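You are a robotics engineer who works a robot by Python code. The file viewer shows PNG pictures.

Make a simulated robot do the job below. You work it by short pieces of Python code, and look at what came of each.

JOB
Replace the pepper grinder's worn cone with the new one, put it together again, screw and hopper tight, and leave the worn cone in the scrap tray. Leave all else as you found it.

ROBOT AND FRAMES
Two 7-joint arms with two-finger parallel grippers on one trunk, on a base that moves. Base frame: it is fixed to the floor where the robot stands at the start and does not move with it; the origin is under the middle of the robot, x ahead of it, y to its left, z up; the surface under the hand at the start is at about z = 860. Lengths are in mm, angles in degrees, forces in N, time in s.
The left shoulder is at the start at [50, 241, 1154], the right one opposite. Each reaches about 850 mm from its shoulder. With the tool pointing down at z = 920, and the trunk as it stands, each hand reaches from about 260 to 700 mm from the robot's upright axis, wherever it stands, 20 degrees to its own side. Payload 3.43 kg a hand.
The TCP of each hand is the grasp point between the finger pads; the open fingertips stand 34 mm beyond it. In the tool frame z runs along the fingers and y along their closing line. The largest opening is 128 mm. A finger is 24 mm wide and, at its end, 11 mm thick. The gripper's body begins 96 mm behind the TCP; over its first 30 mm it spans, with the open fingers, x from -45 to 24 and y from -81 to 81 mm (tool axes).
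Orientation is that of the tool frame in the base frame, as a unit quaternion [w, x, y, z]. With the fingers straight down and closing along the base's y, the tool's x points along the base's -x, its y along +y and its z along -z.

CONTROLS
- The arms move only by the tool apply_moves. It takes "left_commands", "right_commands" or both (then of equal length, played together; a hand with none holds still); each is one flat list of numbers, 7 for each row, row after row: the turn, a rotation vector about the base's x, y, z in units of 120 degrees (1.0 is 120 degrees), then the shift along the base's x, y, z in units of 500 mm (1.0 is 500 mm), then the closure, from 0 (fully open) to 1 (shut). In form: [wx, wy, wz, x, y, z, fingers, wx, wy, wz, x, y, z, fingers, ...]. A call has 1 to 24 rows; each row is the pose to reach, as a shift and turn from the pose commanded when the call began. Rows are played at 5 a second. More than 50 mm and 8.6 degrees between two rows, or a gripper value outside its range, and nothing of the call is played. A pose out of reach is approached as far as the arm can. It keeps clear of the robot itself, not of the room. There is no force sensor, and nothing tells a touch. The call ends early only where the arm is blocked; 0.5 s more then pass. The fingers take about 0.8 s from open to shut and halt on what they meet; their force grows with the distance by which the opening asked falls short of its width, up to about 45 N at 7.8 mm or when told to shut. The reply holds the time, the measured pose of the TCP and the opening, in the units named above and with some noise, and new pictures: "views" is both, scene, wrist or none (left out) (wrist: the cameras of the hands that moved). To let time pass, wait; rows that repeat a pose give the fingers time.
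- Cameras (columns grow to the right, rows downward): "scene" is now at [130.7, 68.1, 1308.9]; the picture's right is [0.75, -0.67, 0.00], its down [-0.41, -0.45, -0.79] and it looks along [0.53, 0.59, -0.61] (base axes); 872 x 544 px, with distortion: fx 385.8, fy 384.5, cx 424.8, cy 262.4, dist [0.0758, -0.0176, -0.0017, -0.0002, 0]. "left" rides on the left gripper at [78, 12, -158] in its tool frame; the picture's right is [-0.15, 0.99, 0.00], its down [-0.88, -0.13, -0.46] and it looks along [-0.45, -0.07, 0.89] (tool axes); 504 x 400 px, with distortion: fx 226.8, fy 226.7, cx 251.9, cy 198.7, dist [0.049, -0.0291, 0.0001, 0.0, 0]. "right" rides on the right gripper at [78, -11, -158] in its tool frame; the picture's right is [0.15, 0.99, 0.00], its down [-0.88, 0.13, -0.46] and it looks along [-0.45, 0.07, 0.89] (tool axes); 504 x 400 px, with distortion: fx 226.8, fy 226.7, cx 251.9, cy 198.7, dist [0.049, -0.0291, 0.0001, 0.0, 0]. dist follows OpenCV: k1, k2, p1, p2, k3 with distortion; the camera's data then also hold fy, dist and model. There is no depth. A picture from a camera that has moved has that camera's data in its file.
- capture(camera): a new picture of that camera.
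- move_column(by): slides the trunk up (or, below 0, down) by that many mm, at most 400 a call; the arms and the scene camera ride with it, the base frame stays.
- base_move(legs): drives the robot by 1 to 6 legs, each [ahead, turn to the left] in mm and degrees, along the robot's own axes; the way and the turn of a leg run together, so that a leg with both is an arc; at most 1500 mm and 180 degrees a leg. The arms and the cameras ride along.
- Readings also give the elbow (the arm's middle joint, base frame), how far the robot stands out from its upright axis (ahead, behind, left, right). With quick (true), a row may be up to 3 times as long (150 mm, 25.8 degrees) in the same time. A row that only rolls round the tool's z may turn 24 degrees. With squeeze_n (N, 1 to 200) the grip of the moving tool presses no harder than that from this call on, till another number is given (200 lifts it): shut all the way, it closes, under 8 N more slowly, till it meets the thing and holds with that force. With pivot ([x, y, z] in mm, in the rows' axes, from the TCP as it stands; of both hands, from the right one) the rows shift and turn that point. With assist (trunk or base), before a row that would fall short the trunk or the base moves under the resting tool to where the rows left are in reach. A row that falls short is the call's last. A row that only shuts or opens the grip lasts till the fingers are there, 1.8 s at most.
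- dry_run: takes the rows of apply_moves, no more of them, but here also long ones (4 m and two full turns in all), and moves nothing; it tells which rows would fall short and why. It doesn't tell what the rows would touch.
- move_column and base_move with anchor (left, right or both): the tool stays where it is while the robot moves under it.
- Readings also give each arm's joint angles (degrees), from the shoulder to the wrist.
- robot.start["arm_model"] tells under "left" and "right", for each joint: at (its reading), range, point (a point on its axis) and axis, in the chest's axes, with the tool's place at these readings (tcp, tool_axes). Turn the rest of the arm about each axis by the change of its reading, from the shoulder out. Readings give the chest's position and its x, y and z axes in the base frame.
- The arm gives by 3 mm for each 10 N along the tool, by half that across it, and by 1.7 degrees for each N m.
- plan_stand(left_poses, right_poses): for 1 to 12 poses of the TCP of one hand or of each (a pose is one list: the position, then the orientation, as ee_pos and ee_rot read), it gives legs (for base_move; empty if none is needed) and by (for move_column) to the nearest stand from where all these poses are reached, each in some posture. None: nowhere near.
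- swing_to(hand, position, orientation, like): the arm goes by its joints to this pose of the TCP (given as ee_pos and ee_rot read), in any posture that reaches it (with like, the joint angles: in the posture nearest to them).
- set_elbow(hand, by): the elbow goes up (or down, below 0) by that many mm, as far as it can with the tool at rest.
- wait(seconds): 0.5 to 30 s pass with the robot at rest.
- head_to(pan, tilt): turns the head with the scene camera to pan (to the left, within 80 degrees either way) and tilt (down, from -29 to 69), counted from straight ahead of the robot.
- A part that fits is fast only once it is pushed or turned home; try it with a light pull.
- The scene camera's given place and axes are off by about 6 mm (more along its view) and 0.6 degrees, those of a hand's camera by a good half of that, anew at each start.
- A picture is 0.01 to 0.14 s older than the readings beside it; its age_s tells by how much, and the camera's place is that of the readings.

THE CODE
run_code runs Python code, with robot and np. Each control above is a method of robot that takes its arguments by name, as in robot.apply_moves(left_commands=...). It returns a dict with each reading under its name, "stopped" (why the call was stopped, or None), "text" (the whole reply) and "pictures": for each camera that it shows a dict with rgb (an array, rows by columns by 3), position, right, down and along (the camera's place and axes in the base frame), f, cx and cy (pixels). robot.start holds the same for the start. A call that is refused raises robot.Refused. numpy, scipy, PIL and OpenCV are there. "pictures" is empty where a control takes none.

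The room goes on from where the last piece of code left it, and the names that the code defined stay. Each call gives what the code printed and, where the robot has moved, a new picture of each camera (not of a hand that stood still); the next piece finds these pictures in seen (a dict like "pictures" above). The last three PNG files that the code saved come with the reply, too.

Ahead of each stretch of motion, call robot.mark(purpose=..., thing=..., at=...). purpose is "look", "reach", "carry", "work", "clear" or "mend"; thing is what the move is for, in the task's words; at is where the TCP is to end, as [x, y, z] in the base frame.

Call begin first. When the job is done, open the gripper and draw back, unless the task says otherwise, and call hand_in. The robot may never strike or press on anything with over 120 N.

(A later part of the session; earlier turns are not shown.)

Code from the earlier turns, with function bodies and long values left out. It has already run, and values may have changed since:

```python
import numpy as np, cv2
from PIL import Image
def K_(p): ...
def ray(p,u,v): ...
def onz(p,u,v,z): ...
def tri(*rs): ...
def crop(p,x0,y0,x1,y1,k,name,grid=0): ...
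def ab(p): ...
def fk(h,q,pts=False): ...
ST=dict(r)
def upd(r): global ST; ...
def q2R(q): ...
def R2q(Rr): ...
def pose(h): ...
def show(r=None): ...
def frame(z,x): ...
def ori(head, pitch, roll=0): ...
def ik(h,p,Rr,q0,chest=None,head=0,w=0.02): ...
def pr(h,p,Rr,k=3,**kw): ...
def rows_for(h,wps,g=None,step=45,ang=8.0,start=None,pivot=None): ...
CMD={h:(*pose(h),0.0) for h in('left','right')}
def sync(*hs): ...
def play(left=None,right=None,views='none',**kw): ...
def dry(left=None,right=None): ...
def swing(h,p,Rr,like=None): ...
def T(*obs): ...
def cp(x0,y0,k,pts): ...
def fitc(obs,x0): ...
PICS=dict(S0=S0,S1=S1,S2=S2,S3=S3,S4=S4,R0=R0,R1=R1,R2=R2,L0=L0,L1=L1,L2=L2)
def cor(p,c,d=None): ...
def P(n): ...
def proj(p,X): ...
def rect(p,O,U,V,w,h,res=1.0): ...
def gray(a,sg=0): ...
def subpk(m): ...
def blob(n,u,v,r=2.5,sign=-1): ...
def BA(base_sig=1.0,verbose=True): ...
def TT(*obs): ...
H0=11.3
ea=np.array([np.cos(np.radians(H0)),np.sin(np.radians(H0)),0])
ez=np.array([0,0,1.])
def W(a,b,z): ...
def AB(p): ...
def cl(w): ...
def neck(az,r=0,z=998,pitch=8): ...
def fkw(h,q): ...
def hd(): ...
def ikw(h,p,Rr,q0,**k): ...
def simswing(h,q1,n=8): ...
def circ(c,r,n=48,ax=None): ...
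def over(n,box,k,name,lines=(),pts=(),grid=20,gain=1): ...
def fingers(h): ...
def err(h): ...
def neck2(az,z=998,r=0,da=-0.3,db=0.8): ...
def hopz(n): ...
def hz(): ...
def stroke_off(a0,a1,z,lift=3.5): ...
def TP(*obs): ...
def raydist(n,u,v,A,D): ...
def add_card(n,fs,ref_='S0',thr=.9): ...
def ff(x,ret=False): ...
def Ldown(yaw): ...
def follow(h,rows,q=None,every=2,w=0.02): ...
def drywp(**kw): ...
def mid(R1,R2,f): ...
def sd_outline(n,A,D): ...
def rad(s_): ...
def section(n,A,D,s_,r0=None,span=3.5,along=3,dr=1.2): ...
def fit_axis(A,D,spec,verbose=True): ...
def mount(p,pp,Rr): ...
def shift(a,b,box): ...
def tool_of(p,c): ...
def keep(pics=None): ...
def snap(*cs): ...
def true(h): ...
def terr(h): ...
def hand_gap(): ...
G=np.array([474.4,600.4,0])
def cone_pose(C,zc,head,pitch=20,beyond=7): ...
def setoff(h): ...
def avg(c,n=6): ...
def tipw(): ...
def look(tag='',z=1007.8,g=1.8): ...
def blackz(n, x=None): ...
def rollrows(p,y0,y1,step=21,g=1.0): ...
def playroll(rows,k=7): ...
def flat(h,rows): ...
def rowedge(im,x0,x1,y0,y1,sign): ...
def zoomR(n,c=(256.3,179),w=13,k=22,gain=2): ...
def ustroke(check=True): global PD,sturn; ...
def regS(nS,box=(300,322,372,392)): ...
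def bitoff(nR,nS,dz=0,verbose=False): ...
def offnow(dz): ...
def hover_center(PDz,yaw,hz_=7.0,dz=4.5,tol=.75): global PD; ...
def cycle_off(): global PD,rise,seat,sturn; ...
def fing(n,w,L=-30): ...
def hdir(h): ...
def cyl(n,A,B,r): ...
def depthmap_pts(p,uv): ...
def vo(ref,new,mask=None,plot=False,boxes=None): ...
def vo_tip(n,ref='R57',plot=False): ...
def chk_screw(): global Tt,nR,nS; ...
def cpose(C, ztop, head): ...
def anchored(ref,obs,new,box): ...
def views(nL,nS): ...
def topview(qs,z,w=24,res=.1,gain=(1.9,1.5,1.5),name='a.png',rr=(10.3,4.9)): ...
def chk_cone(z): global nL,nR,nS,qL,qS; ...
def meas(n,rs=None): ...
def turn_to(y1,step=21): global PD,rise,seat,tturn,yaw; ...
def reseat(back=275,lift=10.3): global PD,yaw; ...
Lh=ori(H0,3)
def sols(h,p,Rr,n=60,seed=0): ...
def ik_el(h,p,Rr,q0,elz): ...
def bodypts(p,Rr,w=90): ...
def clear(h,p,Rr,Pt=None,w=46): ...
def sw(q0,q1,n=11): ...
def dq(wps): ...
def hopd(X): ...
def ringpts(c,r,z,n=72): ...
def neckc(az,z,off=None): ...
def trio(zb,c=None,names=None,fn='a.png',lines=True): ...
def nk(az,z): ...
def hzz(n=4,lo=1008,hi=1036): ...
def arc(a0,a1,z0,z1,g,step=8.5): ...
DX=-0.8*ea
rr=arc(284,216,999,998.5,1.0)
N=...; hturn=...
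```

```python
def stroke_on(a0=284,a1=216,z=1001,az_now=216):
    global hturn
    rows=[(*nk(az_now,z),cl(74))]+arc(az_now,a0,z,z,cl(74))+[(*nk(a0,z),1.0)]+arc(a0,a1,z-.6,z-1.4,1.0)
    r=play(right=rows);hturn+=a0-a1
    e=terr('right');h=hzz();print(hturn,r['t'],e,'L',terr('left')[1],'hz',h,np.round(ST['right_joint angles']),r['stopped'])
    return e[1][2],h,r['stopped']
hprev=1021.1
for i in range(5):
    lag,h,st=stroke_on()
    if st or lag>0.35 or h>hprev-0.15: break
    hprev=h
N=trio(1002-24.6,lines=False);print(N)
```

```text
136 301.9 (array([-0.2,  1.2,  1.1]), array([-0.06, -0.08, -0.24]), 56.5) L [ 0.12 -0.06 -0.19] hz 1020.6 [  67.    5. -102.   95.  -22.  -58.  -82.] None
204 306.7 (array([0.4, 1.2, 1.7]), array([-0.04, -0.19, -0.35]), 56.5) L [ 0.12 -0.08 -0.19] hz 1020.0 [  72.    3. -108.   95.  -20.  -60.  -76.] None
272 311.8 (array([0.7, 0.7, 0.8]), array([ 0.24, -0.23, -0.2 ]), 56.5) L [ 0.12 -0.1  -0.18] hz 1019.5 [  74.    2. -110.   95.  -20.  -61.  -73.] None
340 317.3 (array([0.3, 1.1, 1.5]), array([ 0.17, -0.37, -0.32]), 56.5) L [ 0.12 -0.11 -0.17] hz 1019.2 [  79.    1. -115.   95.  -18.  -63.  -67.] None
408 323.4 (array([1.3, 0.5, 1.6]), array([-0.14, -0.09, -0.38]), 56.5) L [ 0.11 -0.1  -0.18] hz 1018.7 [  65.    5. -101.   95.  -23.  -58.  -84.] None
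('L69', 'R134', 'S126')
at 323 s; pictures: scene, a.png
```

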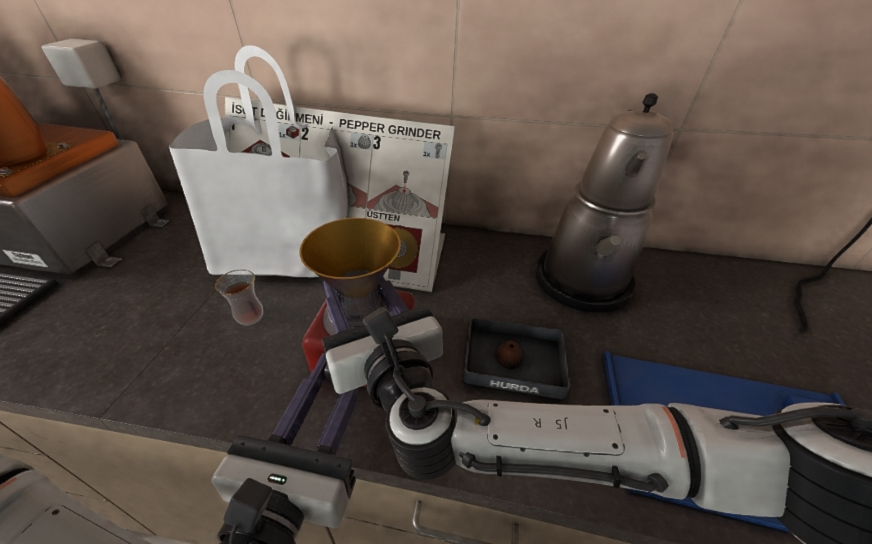

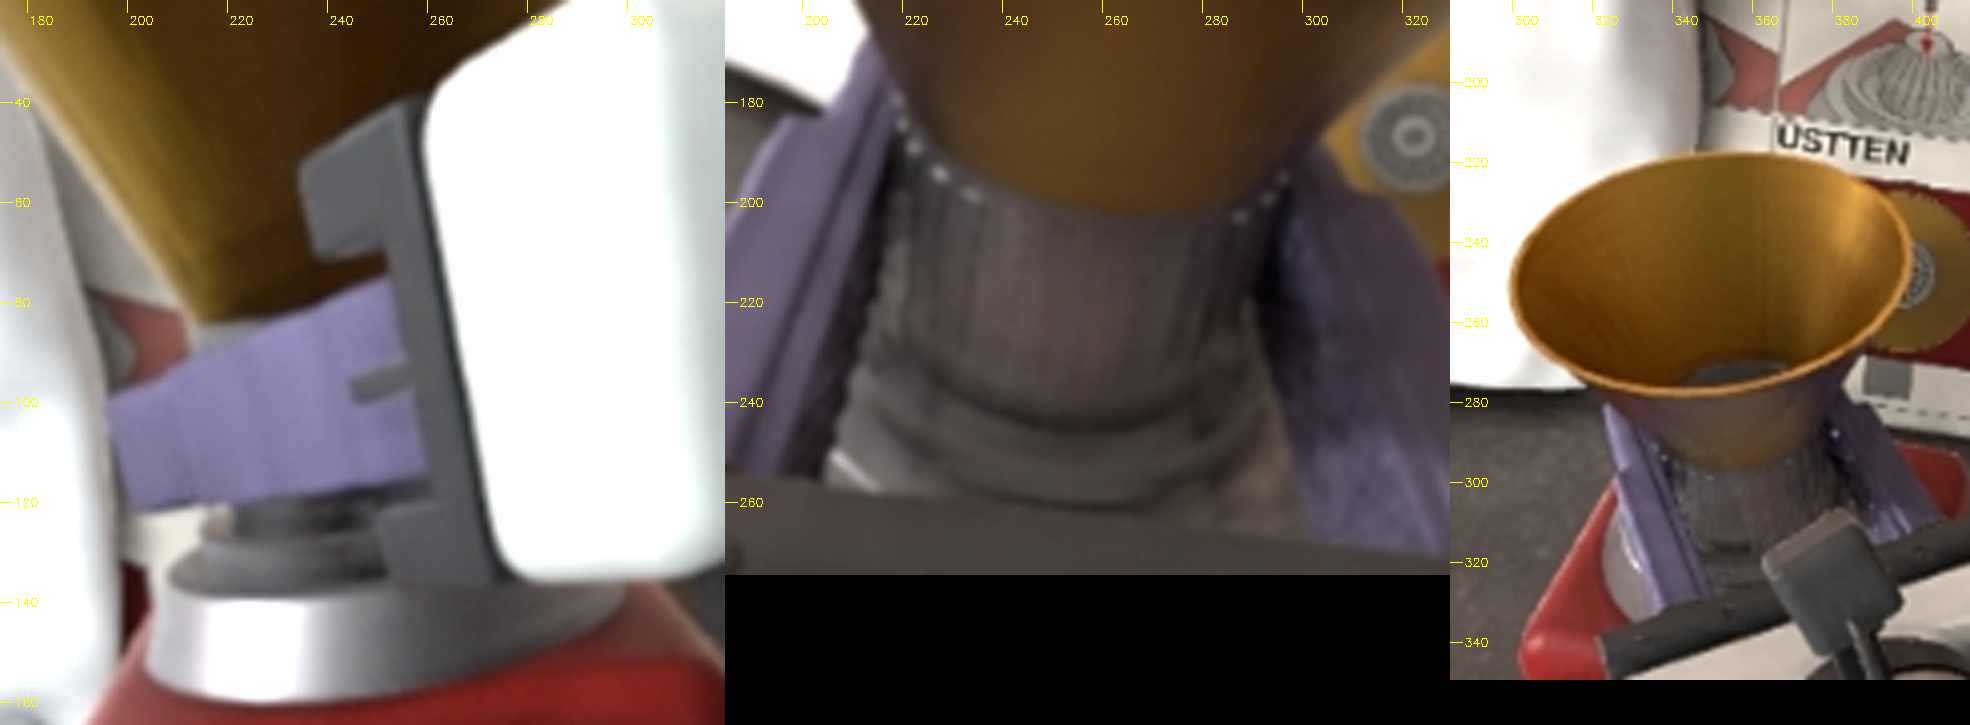

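```python
lag,h,st=stroke_on()
az=216
if not st and lag<0.3:
    lag,h,st=stroke_on(a1=250);az=250
N=trio(1002-24.6,lines=False);print(N)
```

```text
476 328.3 (array([-0.2,  0.1,  1.3]), array([-0.14, -0.19, -0.06]), 56.5) L [ 0.12 -0.12 -0.16] hz 1018.4 [  69.    4. -105.   95.  -22.  -59.  -79.] None
510 332.2 (array([0.6, 1.4, 2.6]), array([-0.  , -0.1 , -0.39]), 56.5) L [ 0.11 -0.1  -0.18] hz 1017.3 [ 63.  16. -89.  85. -59.  -1. -56.] None
('L72', 'R135', 'S127')
at 332 s; pictures: scene, right, a.png
```

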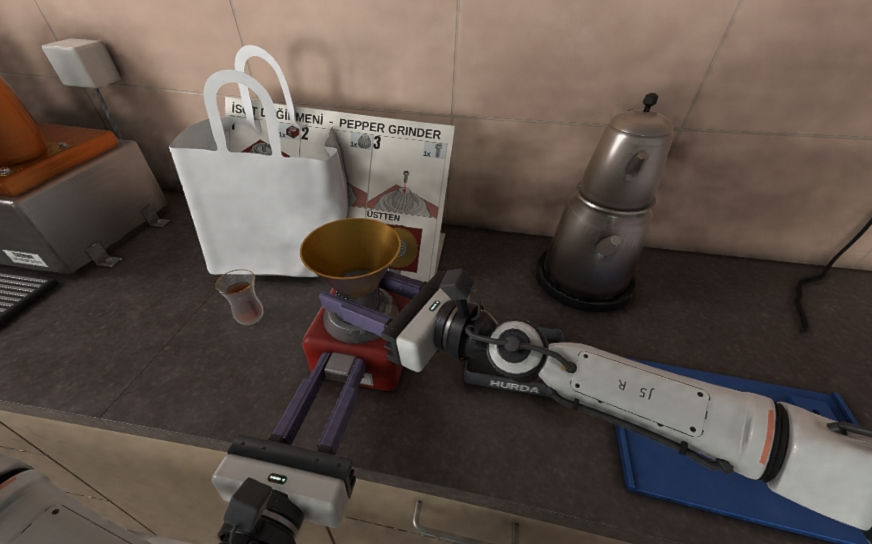

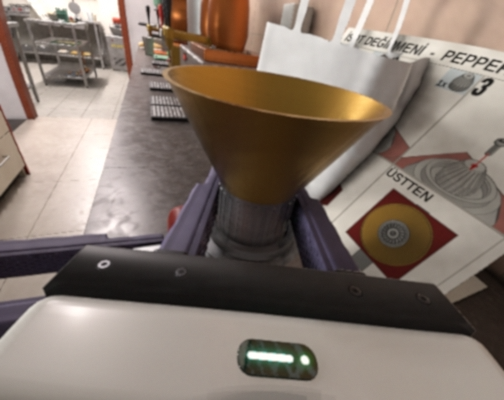

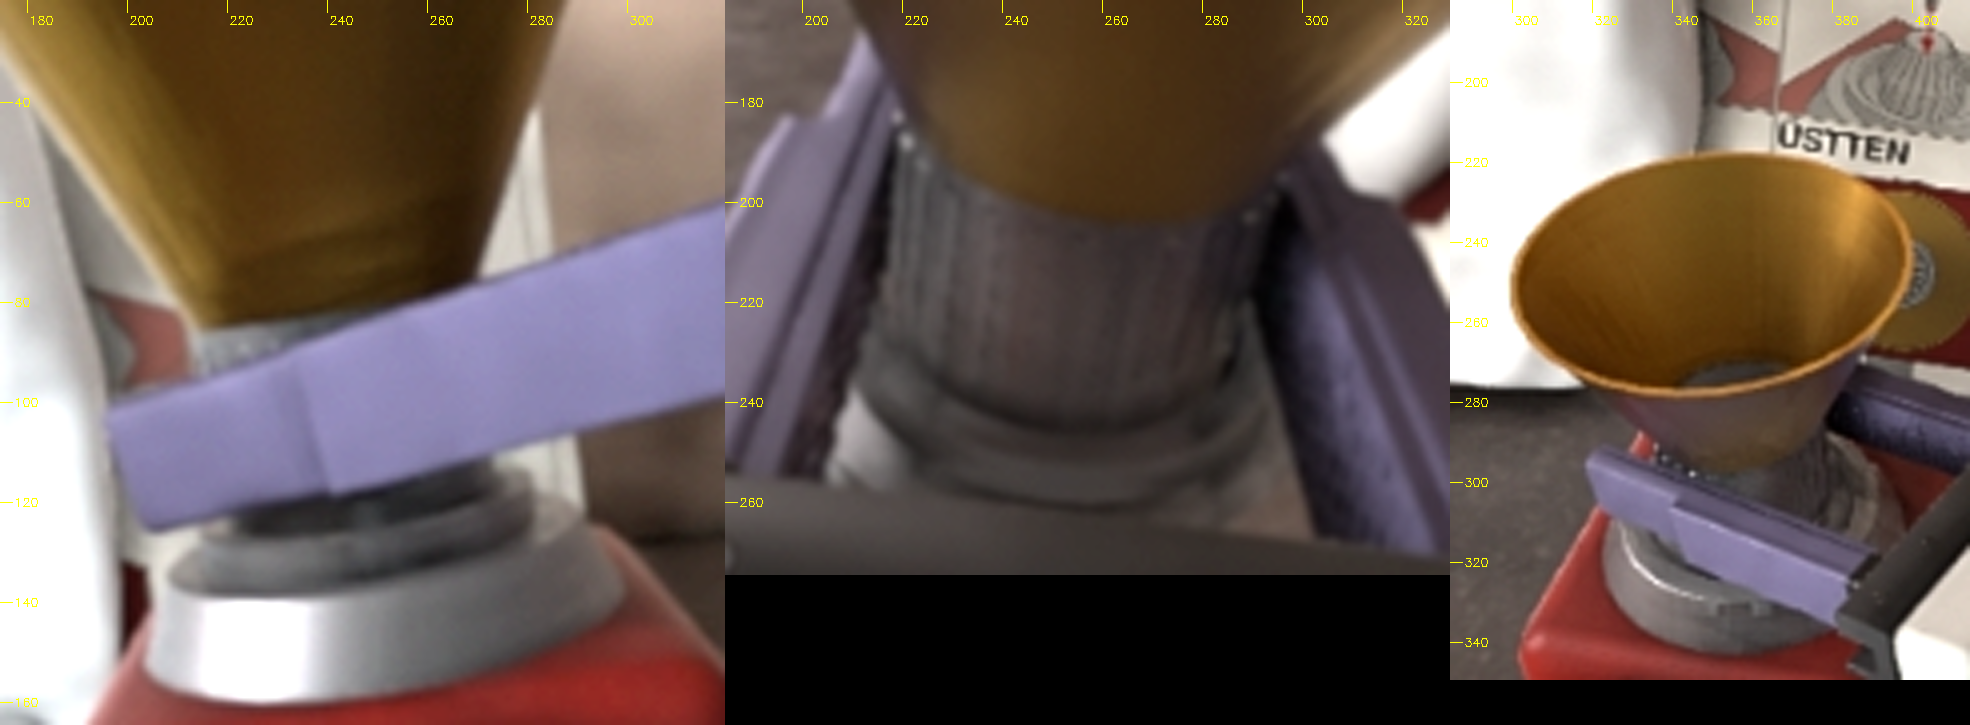

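```python
def step_on(a1,step=8.5):
    global az,hturn
    r=play(right=arc(az,a1,999.7,999.6,1.0,step));hturn+=az-a1;az=a1
    e=terr('right');eL=terr('left');h=hzz();print(hturn,'az',az,r['t'],e,'L',eL[0],eL[1],'hz',h,np.round(ST['right_joint angles']),r['stopped'])
    return e[1][2],h,r['stopped']
if 'every' in dry(right=arc(250,216,999.7,999.6,1.0)):
    for a1 in(233,216):
        lag,h,st=step_on(a1)
        if st or lag>0.6: break
N=trio(1002-24.6,lines=False);print(N)
```

```text
every row is in reach
527 az 233 332.9 (array([-0.2,  1.4,  1.8]), array([ 0.14, -0.19,  0.4 ]), 56.5) L [-0.4  2.5 -2.2] [ 0.12 -0.1  -0.17] hz 1017.4 [  75.   11. -109.   94.  -32.  -35.  -66.] None
544 az 216 333.6 (array([0.7, 0.6, 1.2]), array([ 0.07, -0.13,  0.64]), 56.5) L [-0.4  2.6 -2.2] [ 0.12 -0.11 -0.17] hz 1018.6 [  73.    4. -108.   95.  -20.  -59.  -75.] None
('L75', 'R136', 'S128')
at 334 s; pictures: scene, right, a.png
```

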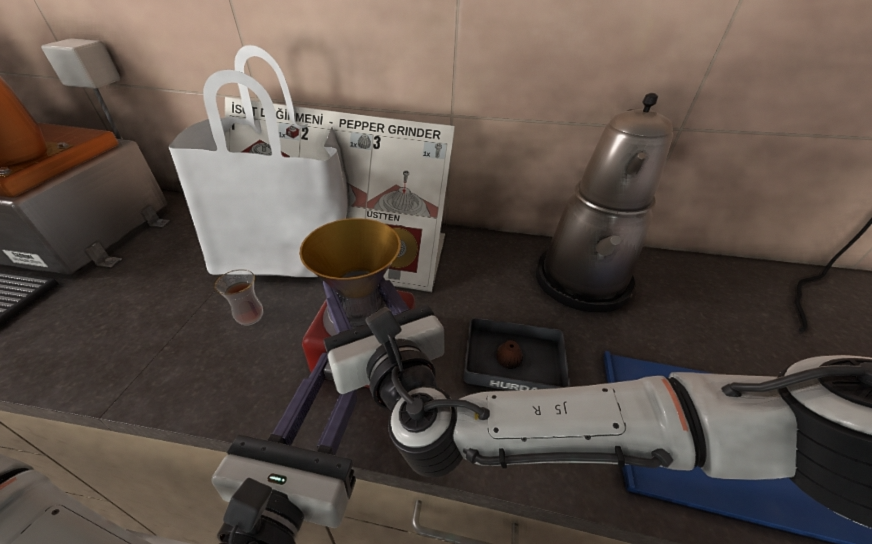

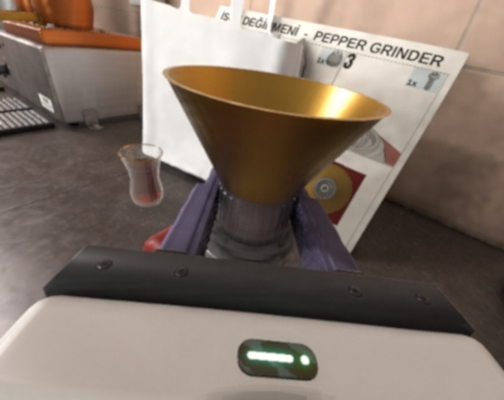

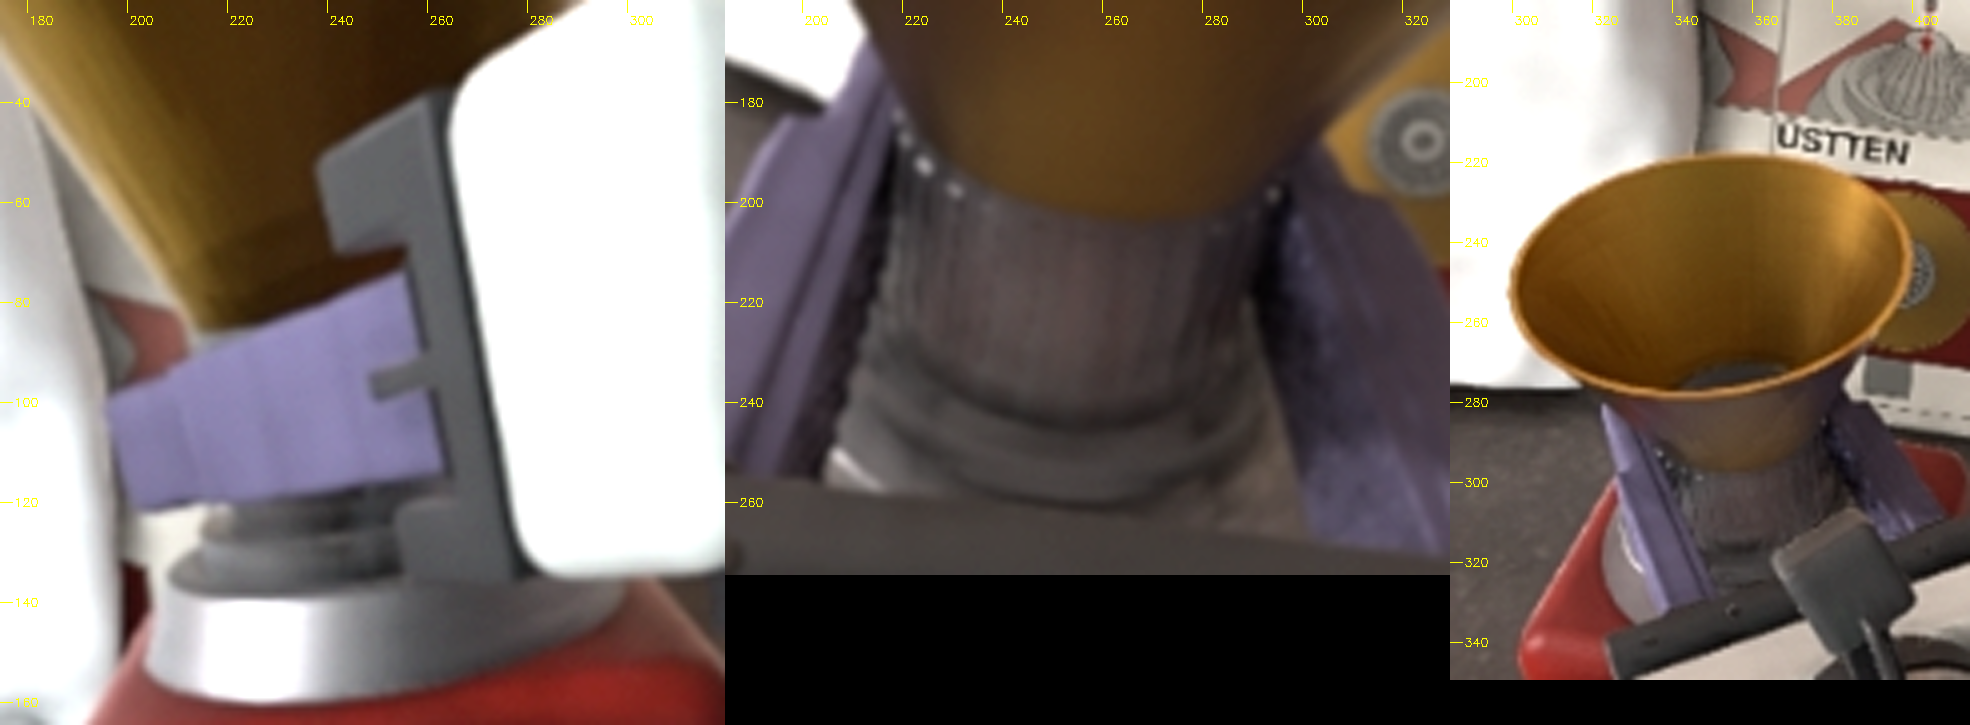

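```python
rows=[(*nk(216.8,1001),cl(74))]+arc(216.8,284,1001,1001,cl(74))+[(*nk(284,1001),1.0)]
r=play(right=rows);az=284;e0=terr('right');print('gripped',e0,hzz());b0=e0[1][2]
for a1 in(272,262,252):
    lag,h,st=step_on(a1,6)
    if st or lag-b0>1.9: break
N=trio(1002-24.6,lines=False);print(N)
```

```text
gripped (array([-0.8,  1.1,  0.3]), array([ 0.31, -0.08, -0.16]), 56.6) 1017.1
556 az 272 337.7 (array([0.6, 3. , 3.3]), array([-0.1 , -0.06,  1.09]), 57.5) L [-0.5  2.5 -2.2] [ 0.1  -0.06 -0.18] hz 1017.0 [ 54.   5. -62.  60. -53.  48. -83.] None
566 az 262 338.5 (array([0.1, 2.3, 2.7]), array([ 0.42, -0.11,  1.06]), 56.5) L [-0.4  2.5 -2.1] [ 0.12 -0.04 -0.18] hz 1017.1 [ 51.  10. -65.  72. -58.  32. -74.] None
576 az 252 339.2 (array([0.1, 1.7, 1.6]), array([-0.17, -0.02,  1.15]), 57.5) L [-0.4  2.5 -2.2] [ 0.12 -0.05 -0.18] hz 1017.0 [ 56.  15. -78.  82. -68.  11. -56.] None
('L80', 'R137', 'S129')
at 339 s; pictures: scene, right, a.png
```

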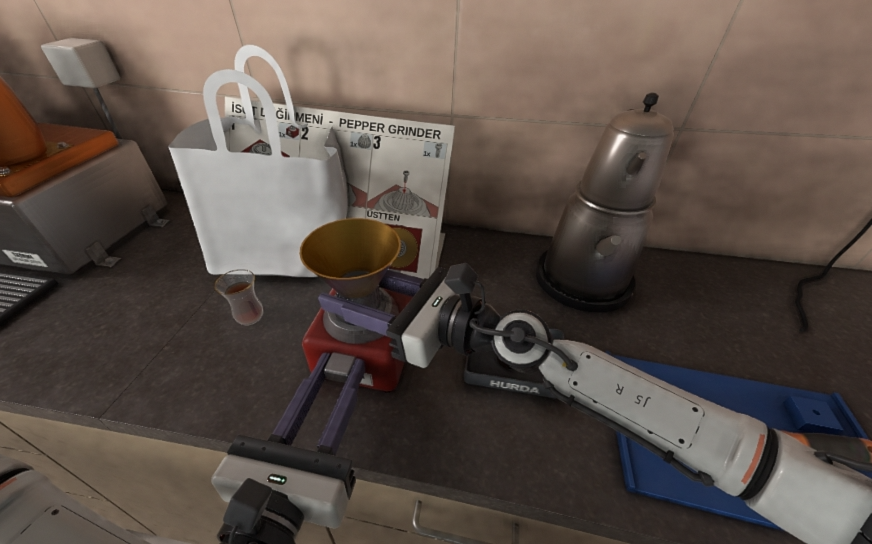

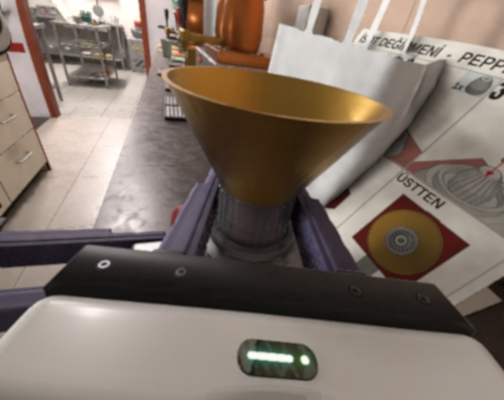

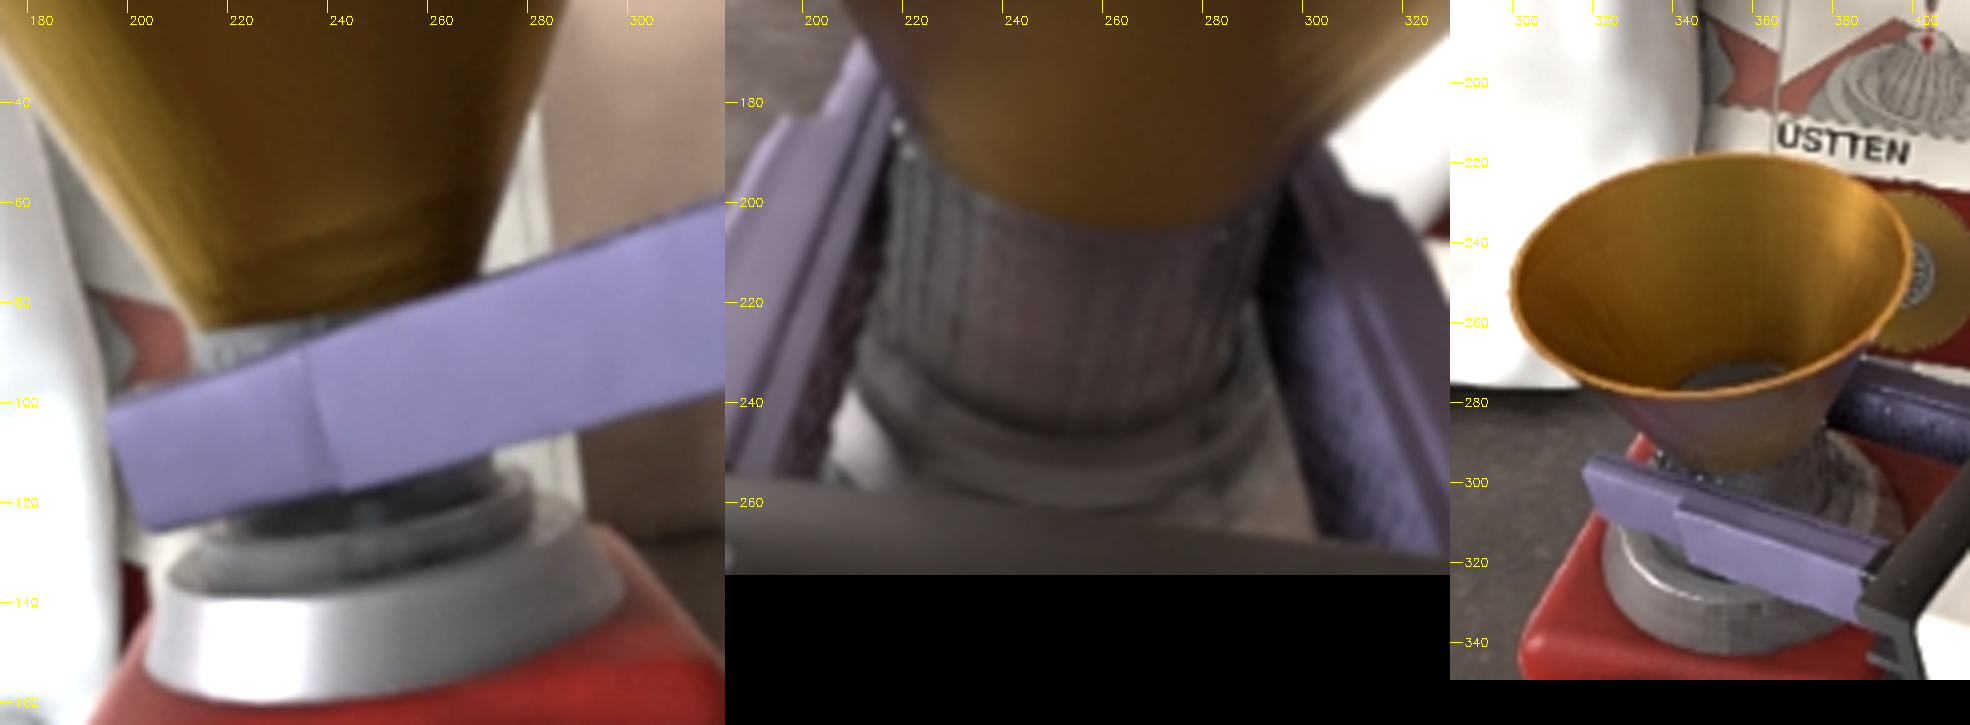

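```python
nS=avg('scene',16);nR=avg('right',16);nL=avg('left',16);REF0=(nS,nR,nL);print(REF0)
def enh(n,box,k,s=4,amp=6):
    x0,y0,x1,y1=box;g=PICS[n]['rgb'].astype(np.float32).mean(2);b=cv2.GaussianBlur(g,(0,0),s)
    e=np.clip(128+amp*100*(g-b)/(b+8),0,255).astype(np.uint8);return cv2.resize(e[y0:y1,x0:x1],None,fx=k,fy=k,interpolation=cv2.INTER_CUBIC)
Image.fromarray(np.hstack([enh(n,(295,210,405,320),5) for n in('S4','S128',nS)])).save('a.png')
Image.fromarray(np.hstack([enh(n,(160,60,400,260),4) for n in('R136',nR)])).save('b.png')
```

```text
('S130', 'R138', 'L81')
at 339 s; pictures: a.png, b.png
```

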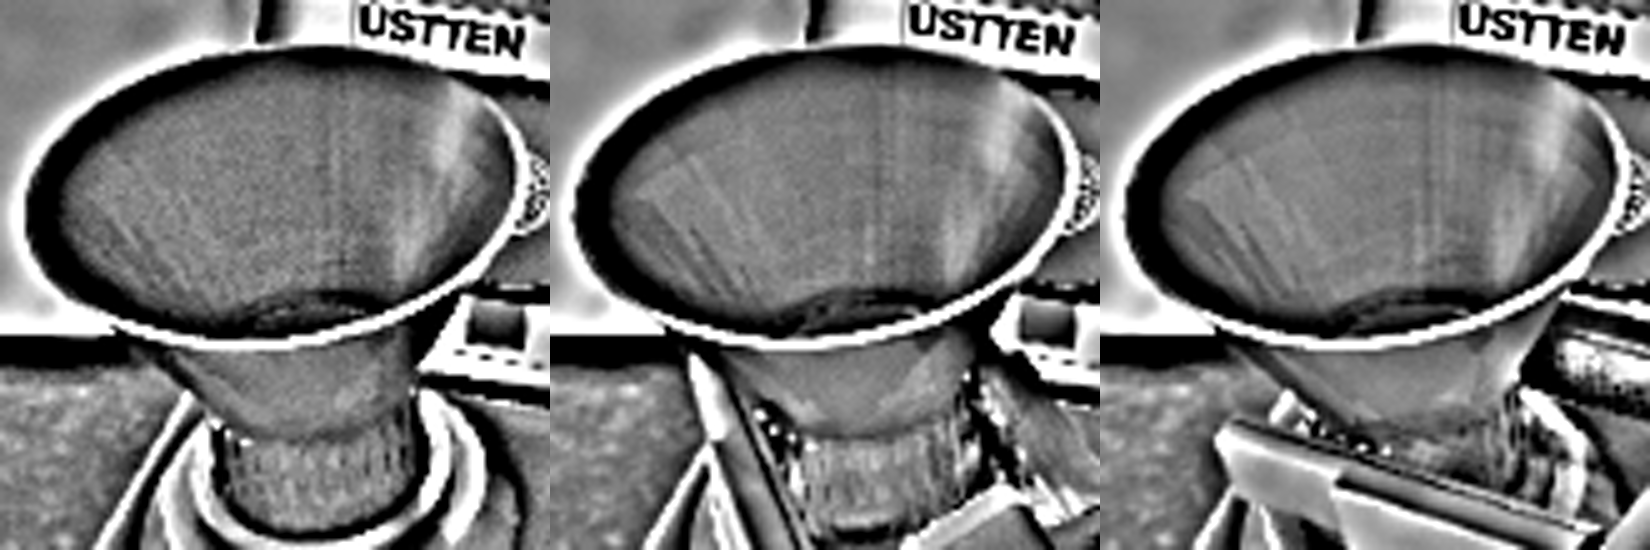

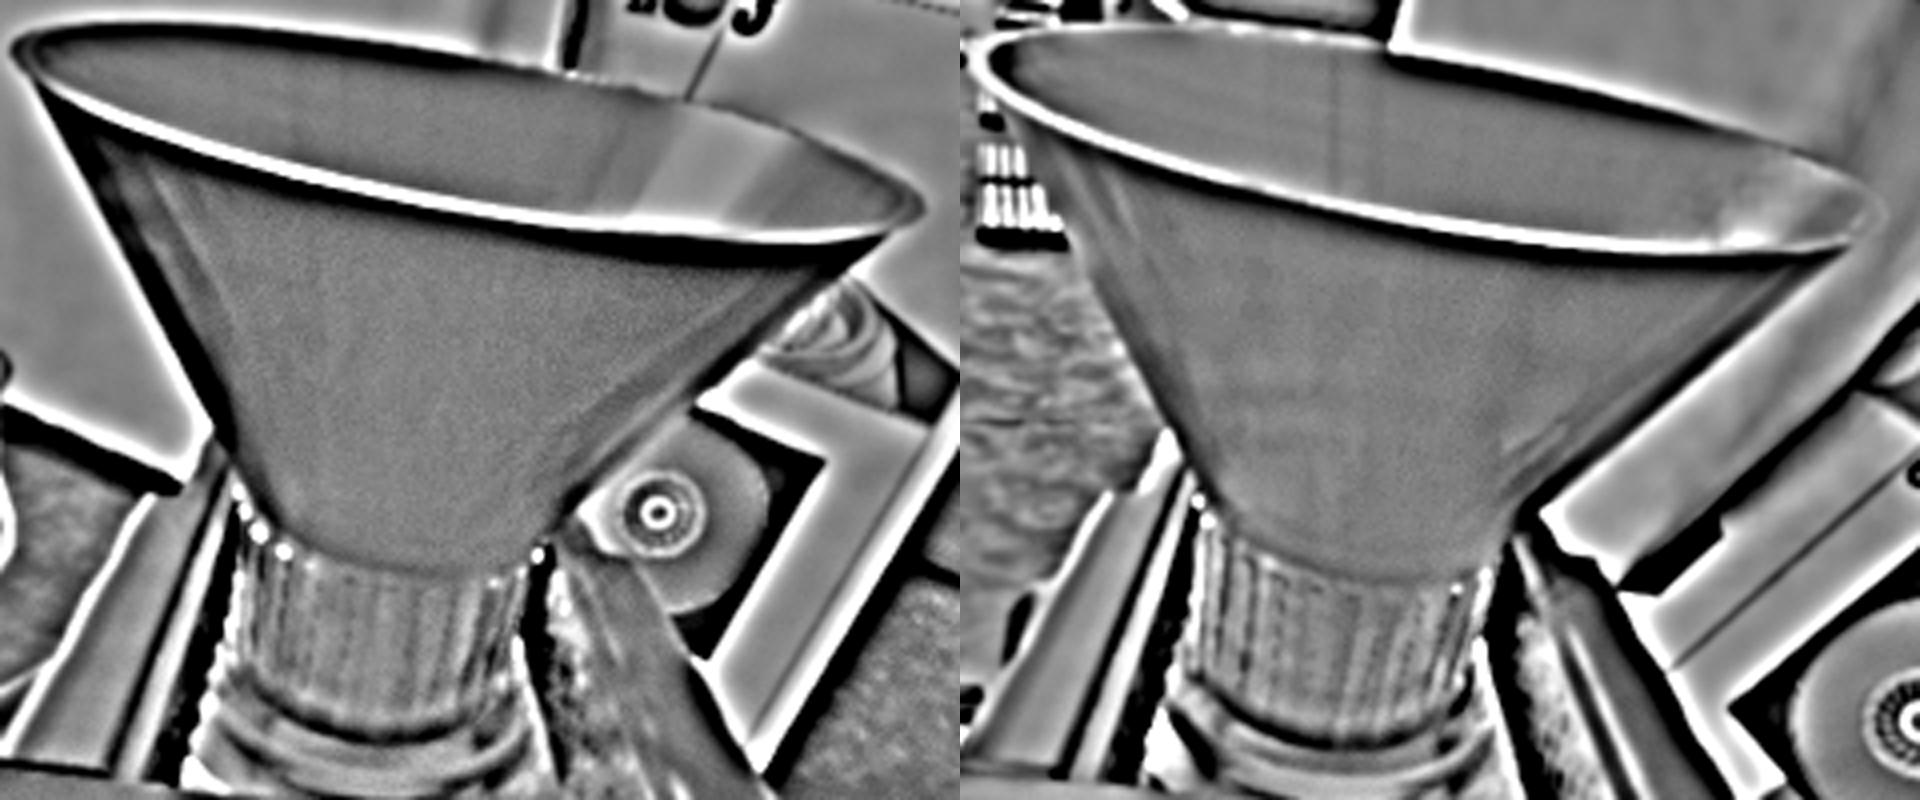

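```python
def unwrap(n,azs,z0,z1,c=None,r=29.6):
    p=P(n);g=p['rgb'].astype(np.float32).mean(2);c=G if c is None else c;zs=np.arange(z0,z1,.5)
    X=np.array([[c[0]+r*np.cos(np.radians(H0+a)),c[1]+r*np.sin(np.radians(H0+a)),z] for z in zs for a in azs])
    uv=proj(p,X).astype(np.float32).reshape(len(zs),len(azs),2);return cv2.remap(g,uv[...,0],uv[...,1],cv2.INTER_CUBIC)
def hp(v,s=16):
    b=cv2.GaussianBlur(v[None].astype(np.float32),(0,0),s)[0];return (v-b)/b
lag,h,st=step_on(248,4)
nS=avg('scene',16);nR=avg('right',16);nL=avg('left',16);REF1=(nS,nR,nL);print(REF1)
Image.fromarray(np.vstack([enh(n,(205,180,305,250),7,amp=5) for n in(REF0[1],nR)])).save('b.png')
Image.fromarray(np.vstack([enh(n,(205,75,275,125),9,s=3,amp=8) for n in(REF0[2],nL)])).save('c.png')
Image.fromarray(np.vstack([enh(n,(325,280,395,325),9,s=3,amp=3) for n in(REF0[0],nS)])).save('a.png')
```

```text
580 az 248 339.9 (array([1. , 3.3, 3.6]), array([ 0.06, -0.09,  0.73]), 57.5) L [-0.4  2.5 -2.2] [ 0.12 -0.06 -0.18] hz 1017.1 [ 66.  16. -93.  85. -66.  -5. -46.] None
('S131', 'R139', 'L83')
at 340 s; pictures: scene, right, b.png, c.png, a.png
```

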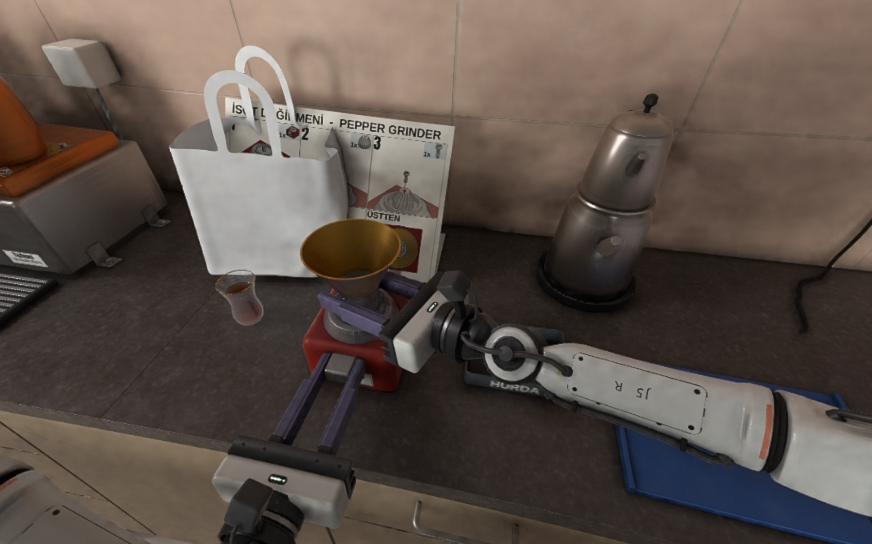

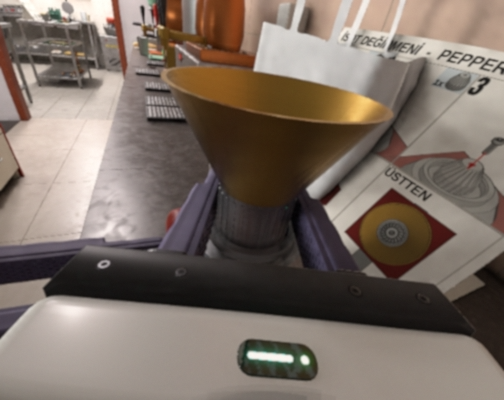

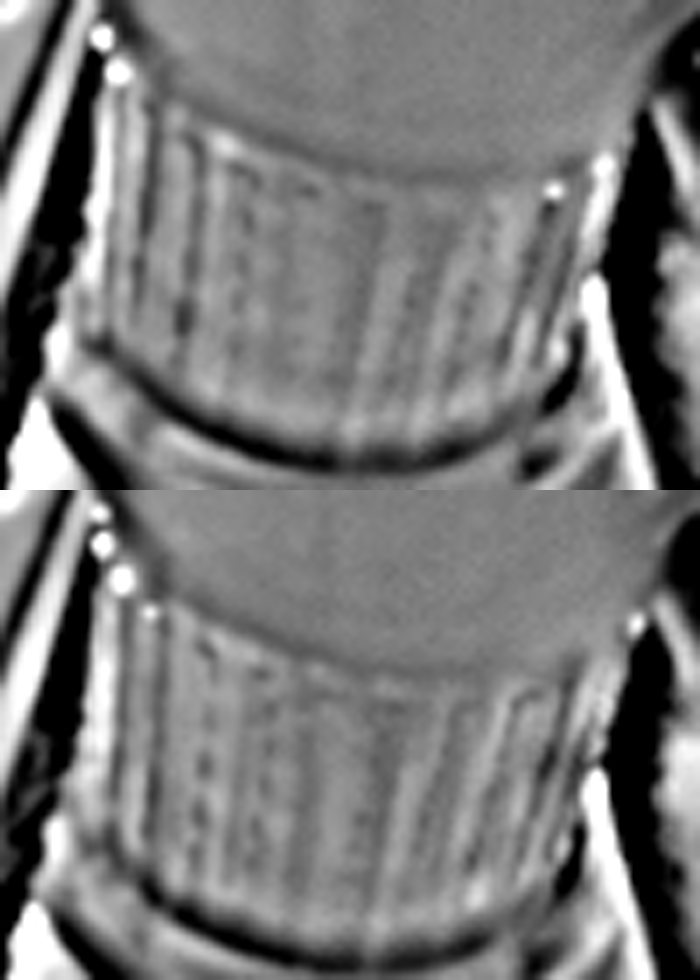

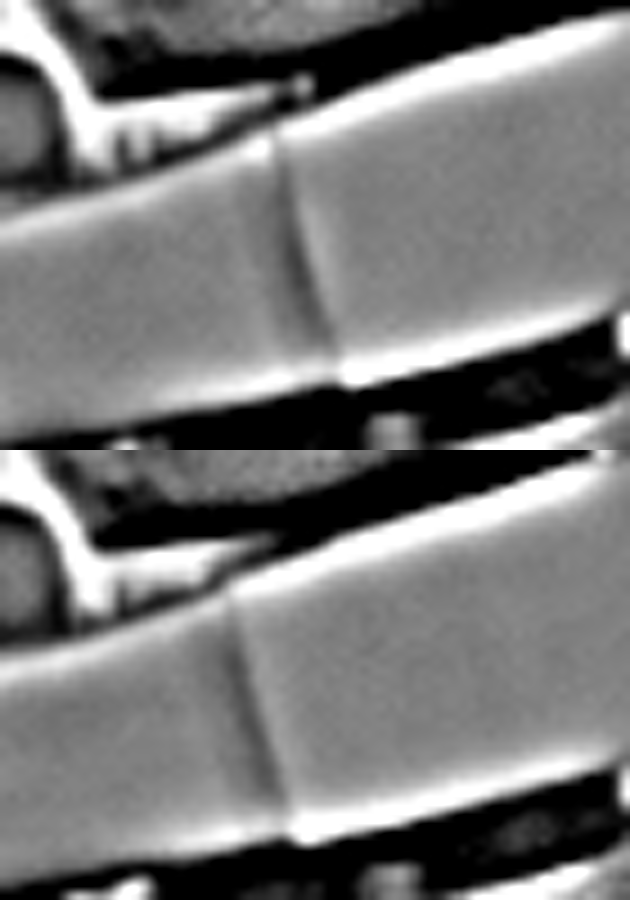

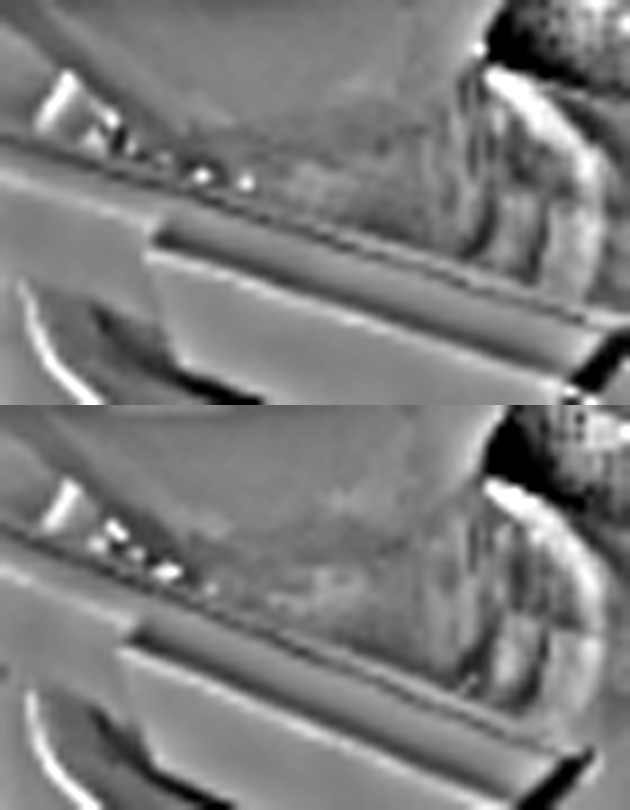

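```python
robot.mark(purpose='work',thing='hopper (light pull)',at=[float(x) for x in W(0,0,1005)])
h0=hzz(8)
r=play(right=[(*nk(248.5,1005),1.0)]);print(h0,'->',hzz(8),terr('right'),terr('left'))
N=trio(1002-24.6,lines=False);print(N)
# plan the withdrawal
pR,RRn,_=CMD['right'];zt=RRn.as_matrix()[:,2];zt[2]=0;zt/=np.linalg.norm(zt)
wR=[(nk(248.5,1002)[0],None,cl(84),1),(pR-75*zt-1*ez,None,cl(84)),(W(-75,-250,1040),ori(H0+55,12),cl(84))]
wL=[(None,None,cl(64),1),(W(-150,-1,945),Lh,cl(64),2),(W(-160,25,985),Lh,cl(64),2)]
rr=rows_for('right',wR);rl=rows_for('left',wL);dry(left=rl,right=rr);follow('left',rl,every=1)
```

```text
1017.0 -> 1017.1 (array([ 0.9,  3.3, -1.8]), array([ 0.07, -0.1 ,  0.17]), 57.3) (array([-0.4,  2.5, -2.2]), array([ 0.12, -0.06, -0.18]), 35.8)
('L86', 'R140', 'S132')
left hand would fall short: row 3, 4 (row 3: the arm would meet the robot's body; short by 8.0 mm and 0.0 degrees; another posture of the arm reaches the last pose; with assist the robot looks for a place from which the rows are in reach)
0 [-106.   -2.  940.] [  47.   47. -115.  128.  -56.  -98.  -71.] 0 [ 209.  455. -159.]
1 [-128.   -1.  942.] [  45.   47. -117.  130.  -59. -101.  -72.] 0 [ 203.  456. -164.]
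2 [-150.   -1.  945.] [  43.   47. -119.  132.  -62. -104.  -74.] 0 [ 196.  456. -170.]
3 [-155.   12.  965.] [  45.   51. -120.  137.  -64. -103.  -75.] 0 [ 189.  472. -155.]
4 [-160.   25.  985.] [  46.   55. -121.  141.  -65. -103.  -75.] 1 [ 181.  486. -139.]
at 340 s; pictures: scene, a.png
```

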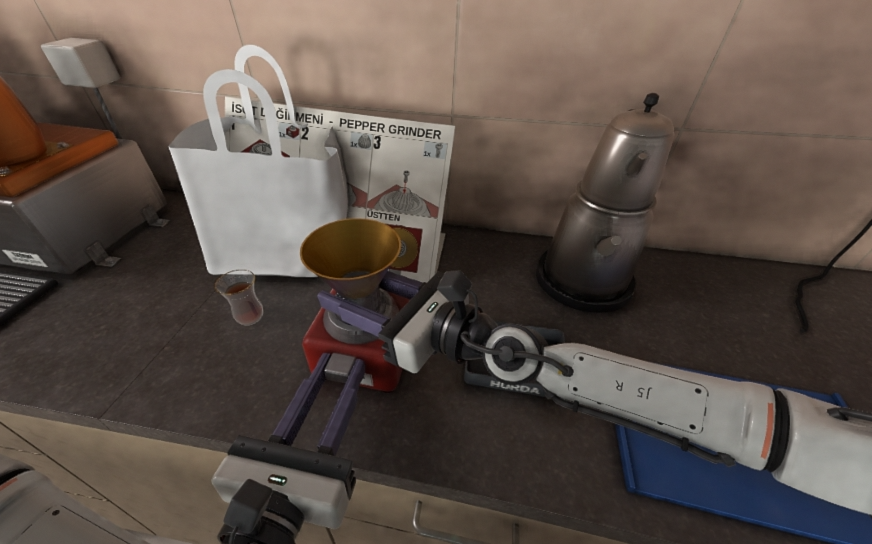

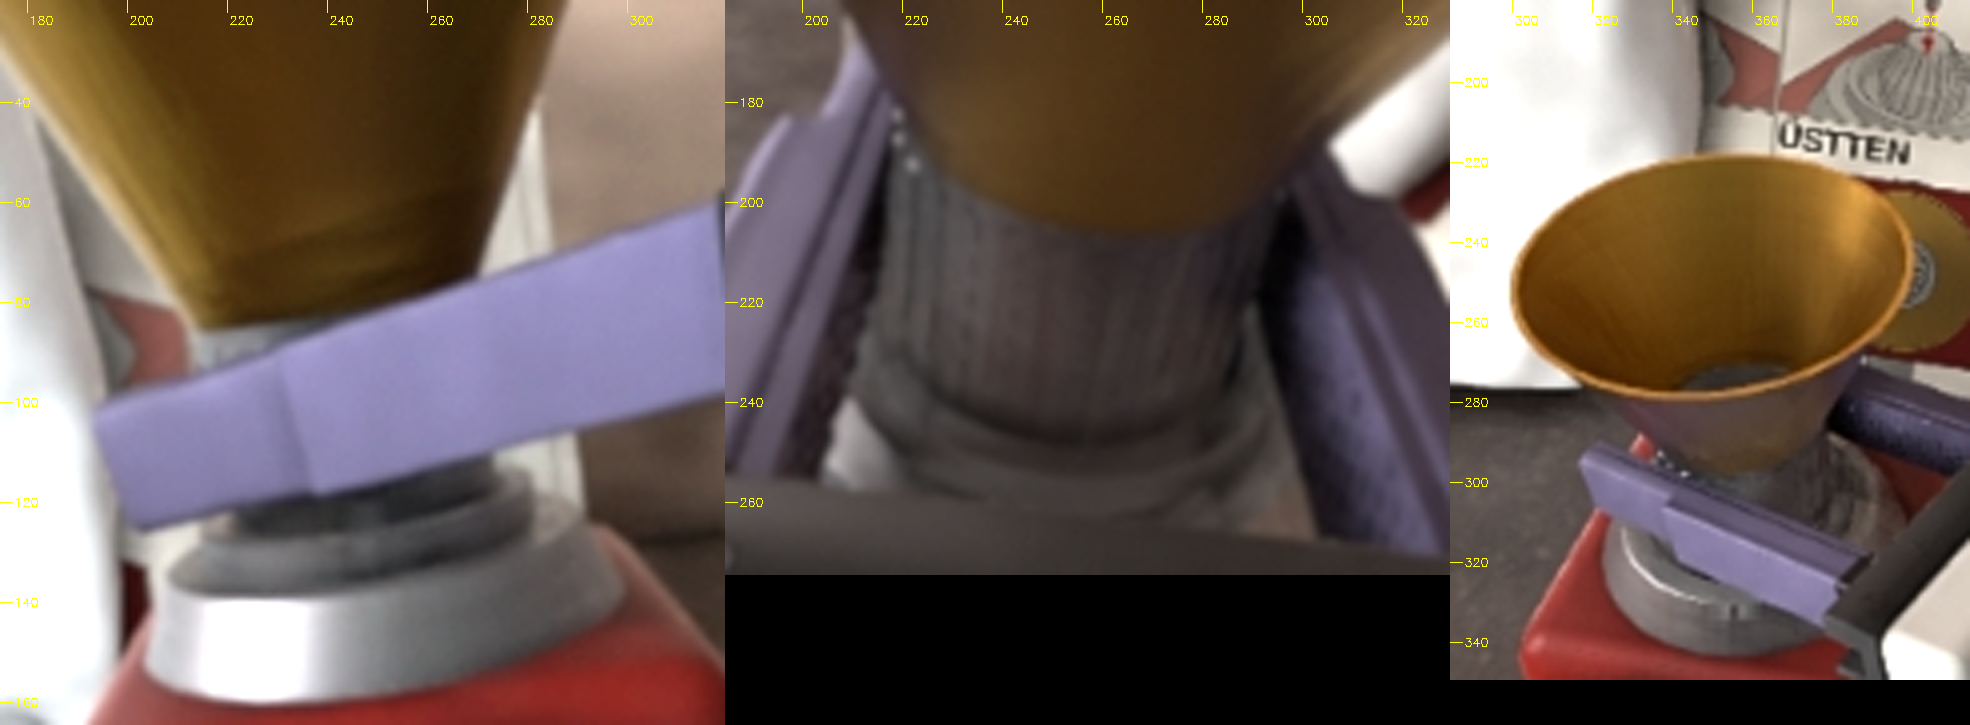

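```python
nL=avg('left',16)
def prof(n,r,azs,zs,f):
    p=P(n);g=f(p['rgb'].astype(np.float32))
    X=np.array([W(r*np.cos(np.radians(a)),r*np.sin(np.radians(a)),z) for z in zs for a in azs]);uv=proj(p,X).astype(np.float32).reshape(len(zs),len(azs),2)
    return cv2.remap(g,uv[...,0],uv[...,1],cv2.INTER_CUBIC).mean(1)
def edge(v,zs,sg=1):
    d=sg*np.gradient(cv2.GaussianBlur(v[None].astype(np.float32),(0,0),8)[0]);i=d[15:-15].argmax()+15;w=d[i-14:i+15]-d[i]*.5;w=np.maximum(w,0);return float((zs[i-14:i+15]*w).sum()/w.sum())
blue=lambda g:-g[...,2];grey=lambda g:g.mean(2)
for n in('L3','L4','L5','L6','L61',REF0[2],REF1[2],nL):
    zs=np.arange(1013.5,1028,.1);zb=edge(prof(n,29.5,np.arange(128,152,1.),zs,blue),zs)
    z2=np.arange(963,975,.1);zc=edge(prof(n,47,np.arange(135,165,1.),z2,grey),z2,-1)
    z3=np.arange(950,962,.1);zd=edge(prof(n,53,np.arange(135,165,1.),z3,lambda g:g[...,1]),z3,1)
    print(n,round(zb,2),round(zc,2),round(zd,2),'diff',round(zb-zc,2),round(zb-zd,2))
Image.fromarray(np.hstack([crop(np.clip(PICS[n]['rgb']*2.2,0,255).astype(np.uint8),190,60,305,170,5,'a.png',10) for n in('L3','L4',nL)])).save('a.png')
```

```text
L3 1016.27 970.73 952.68 diff 45.54 63.6
L4 1018.22 971.92 954.11 diff 46.3 64.11
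L5 1019.73 971.82 954.02 diff 47.91 65.71
L6 1014.78 971.88 954.1 diff 42.91 60.69
L61 1021.07 971.02 953.08 diff 50.05 67.99
L81 1016.61 971.05 953.11 diff 45.56 63.51
L83 1016.64 971.09 953.13 diff 45.55 63.51
L87 1016.66 971.1 953.14 diff 45.56 63.52
at 340 s; pictures: a.png
```

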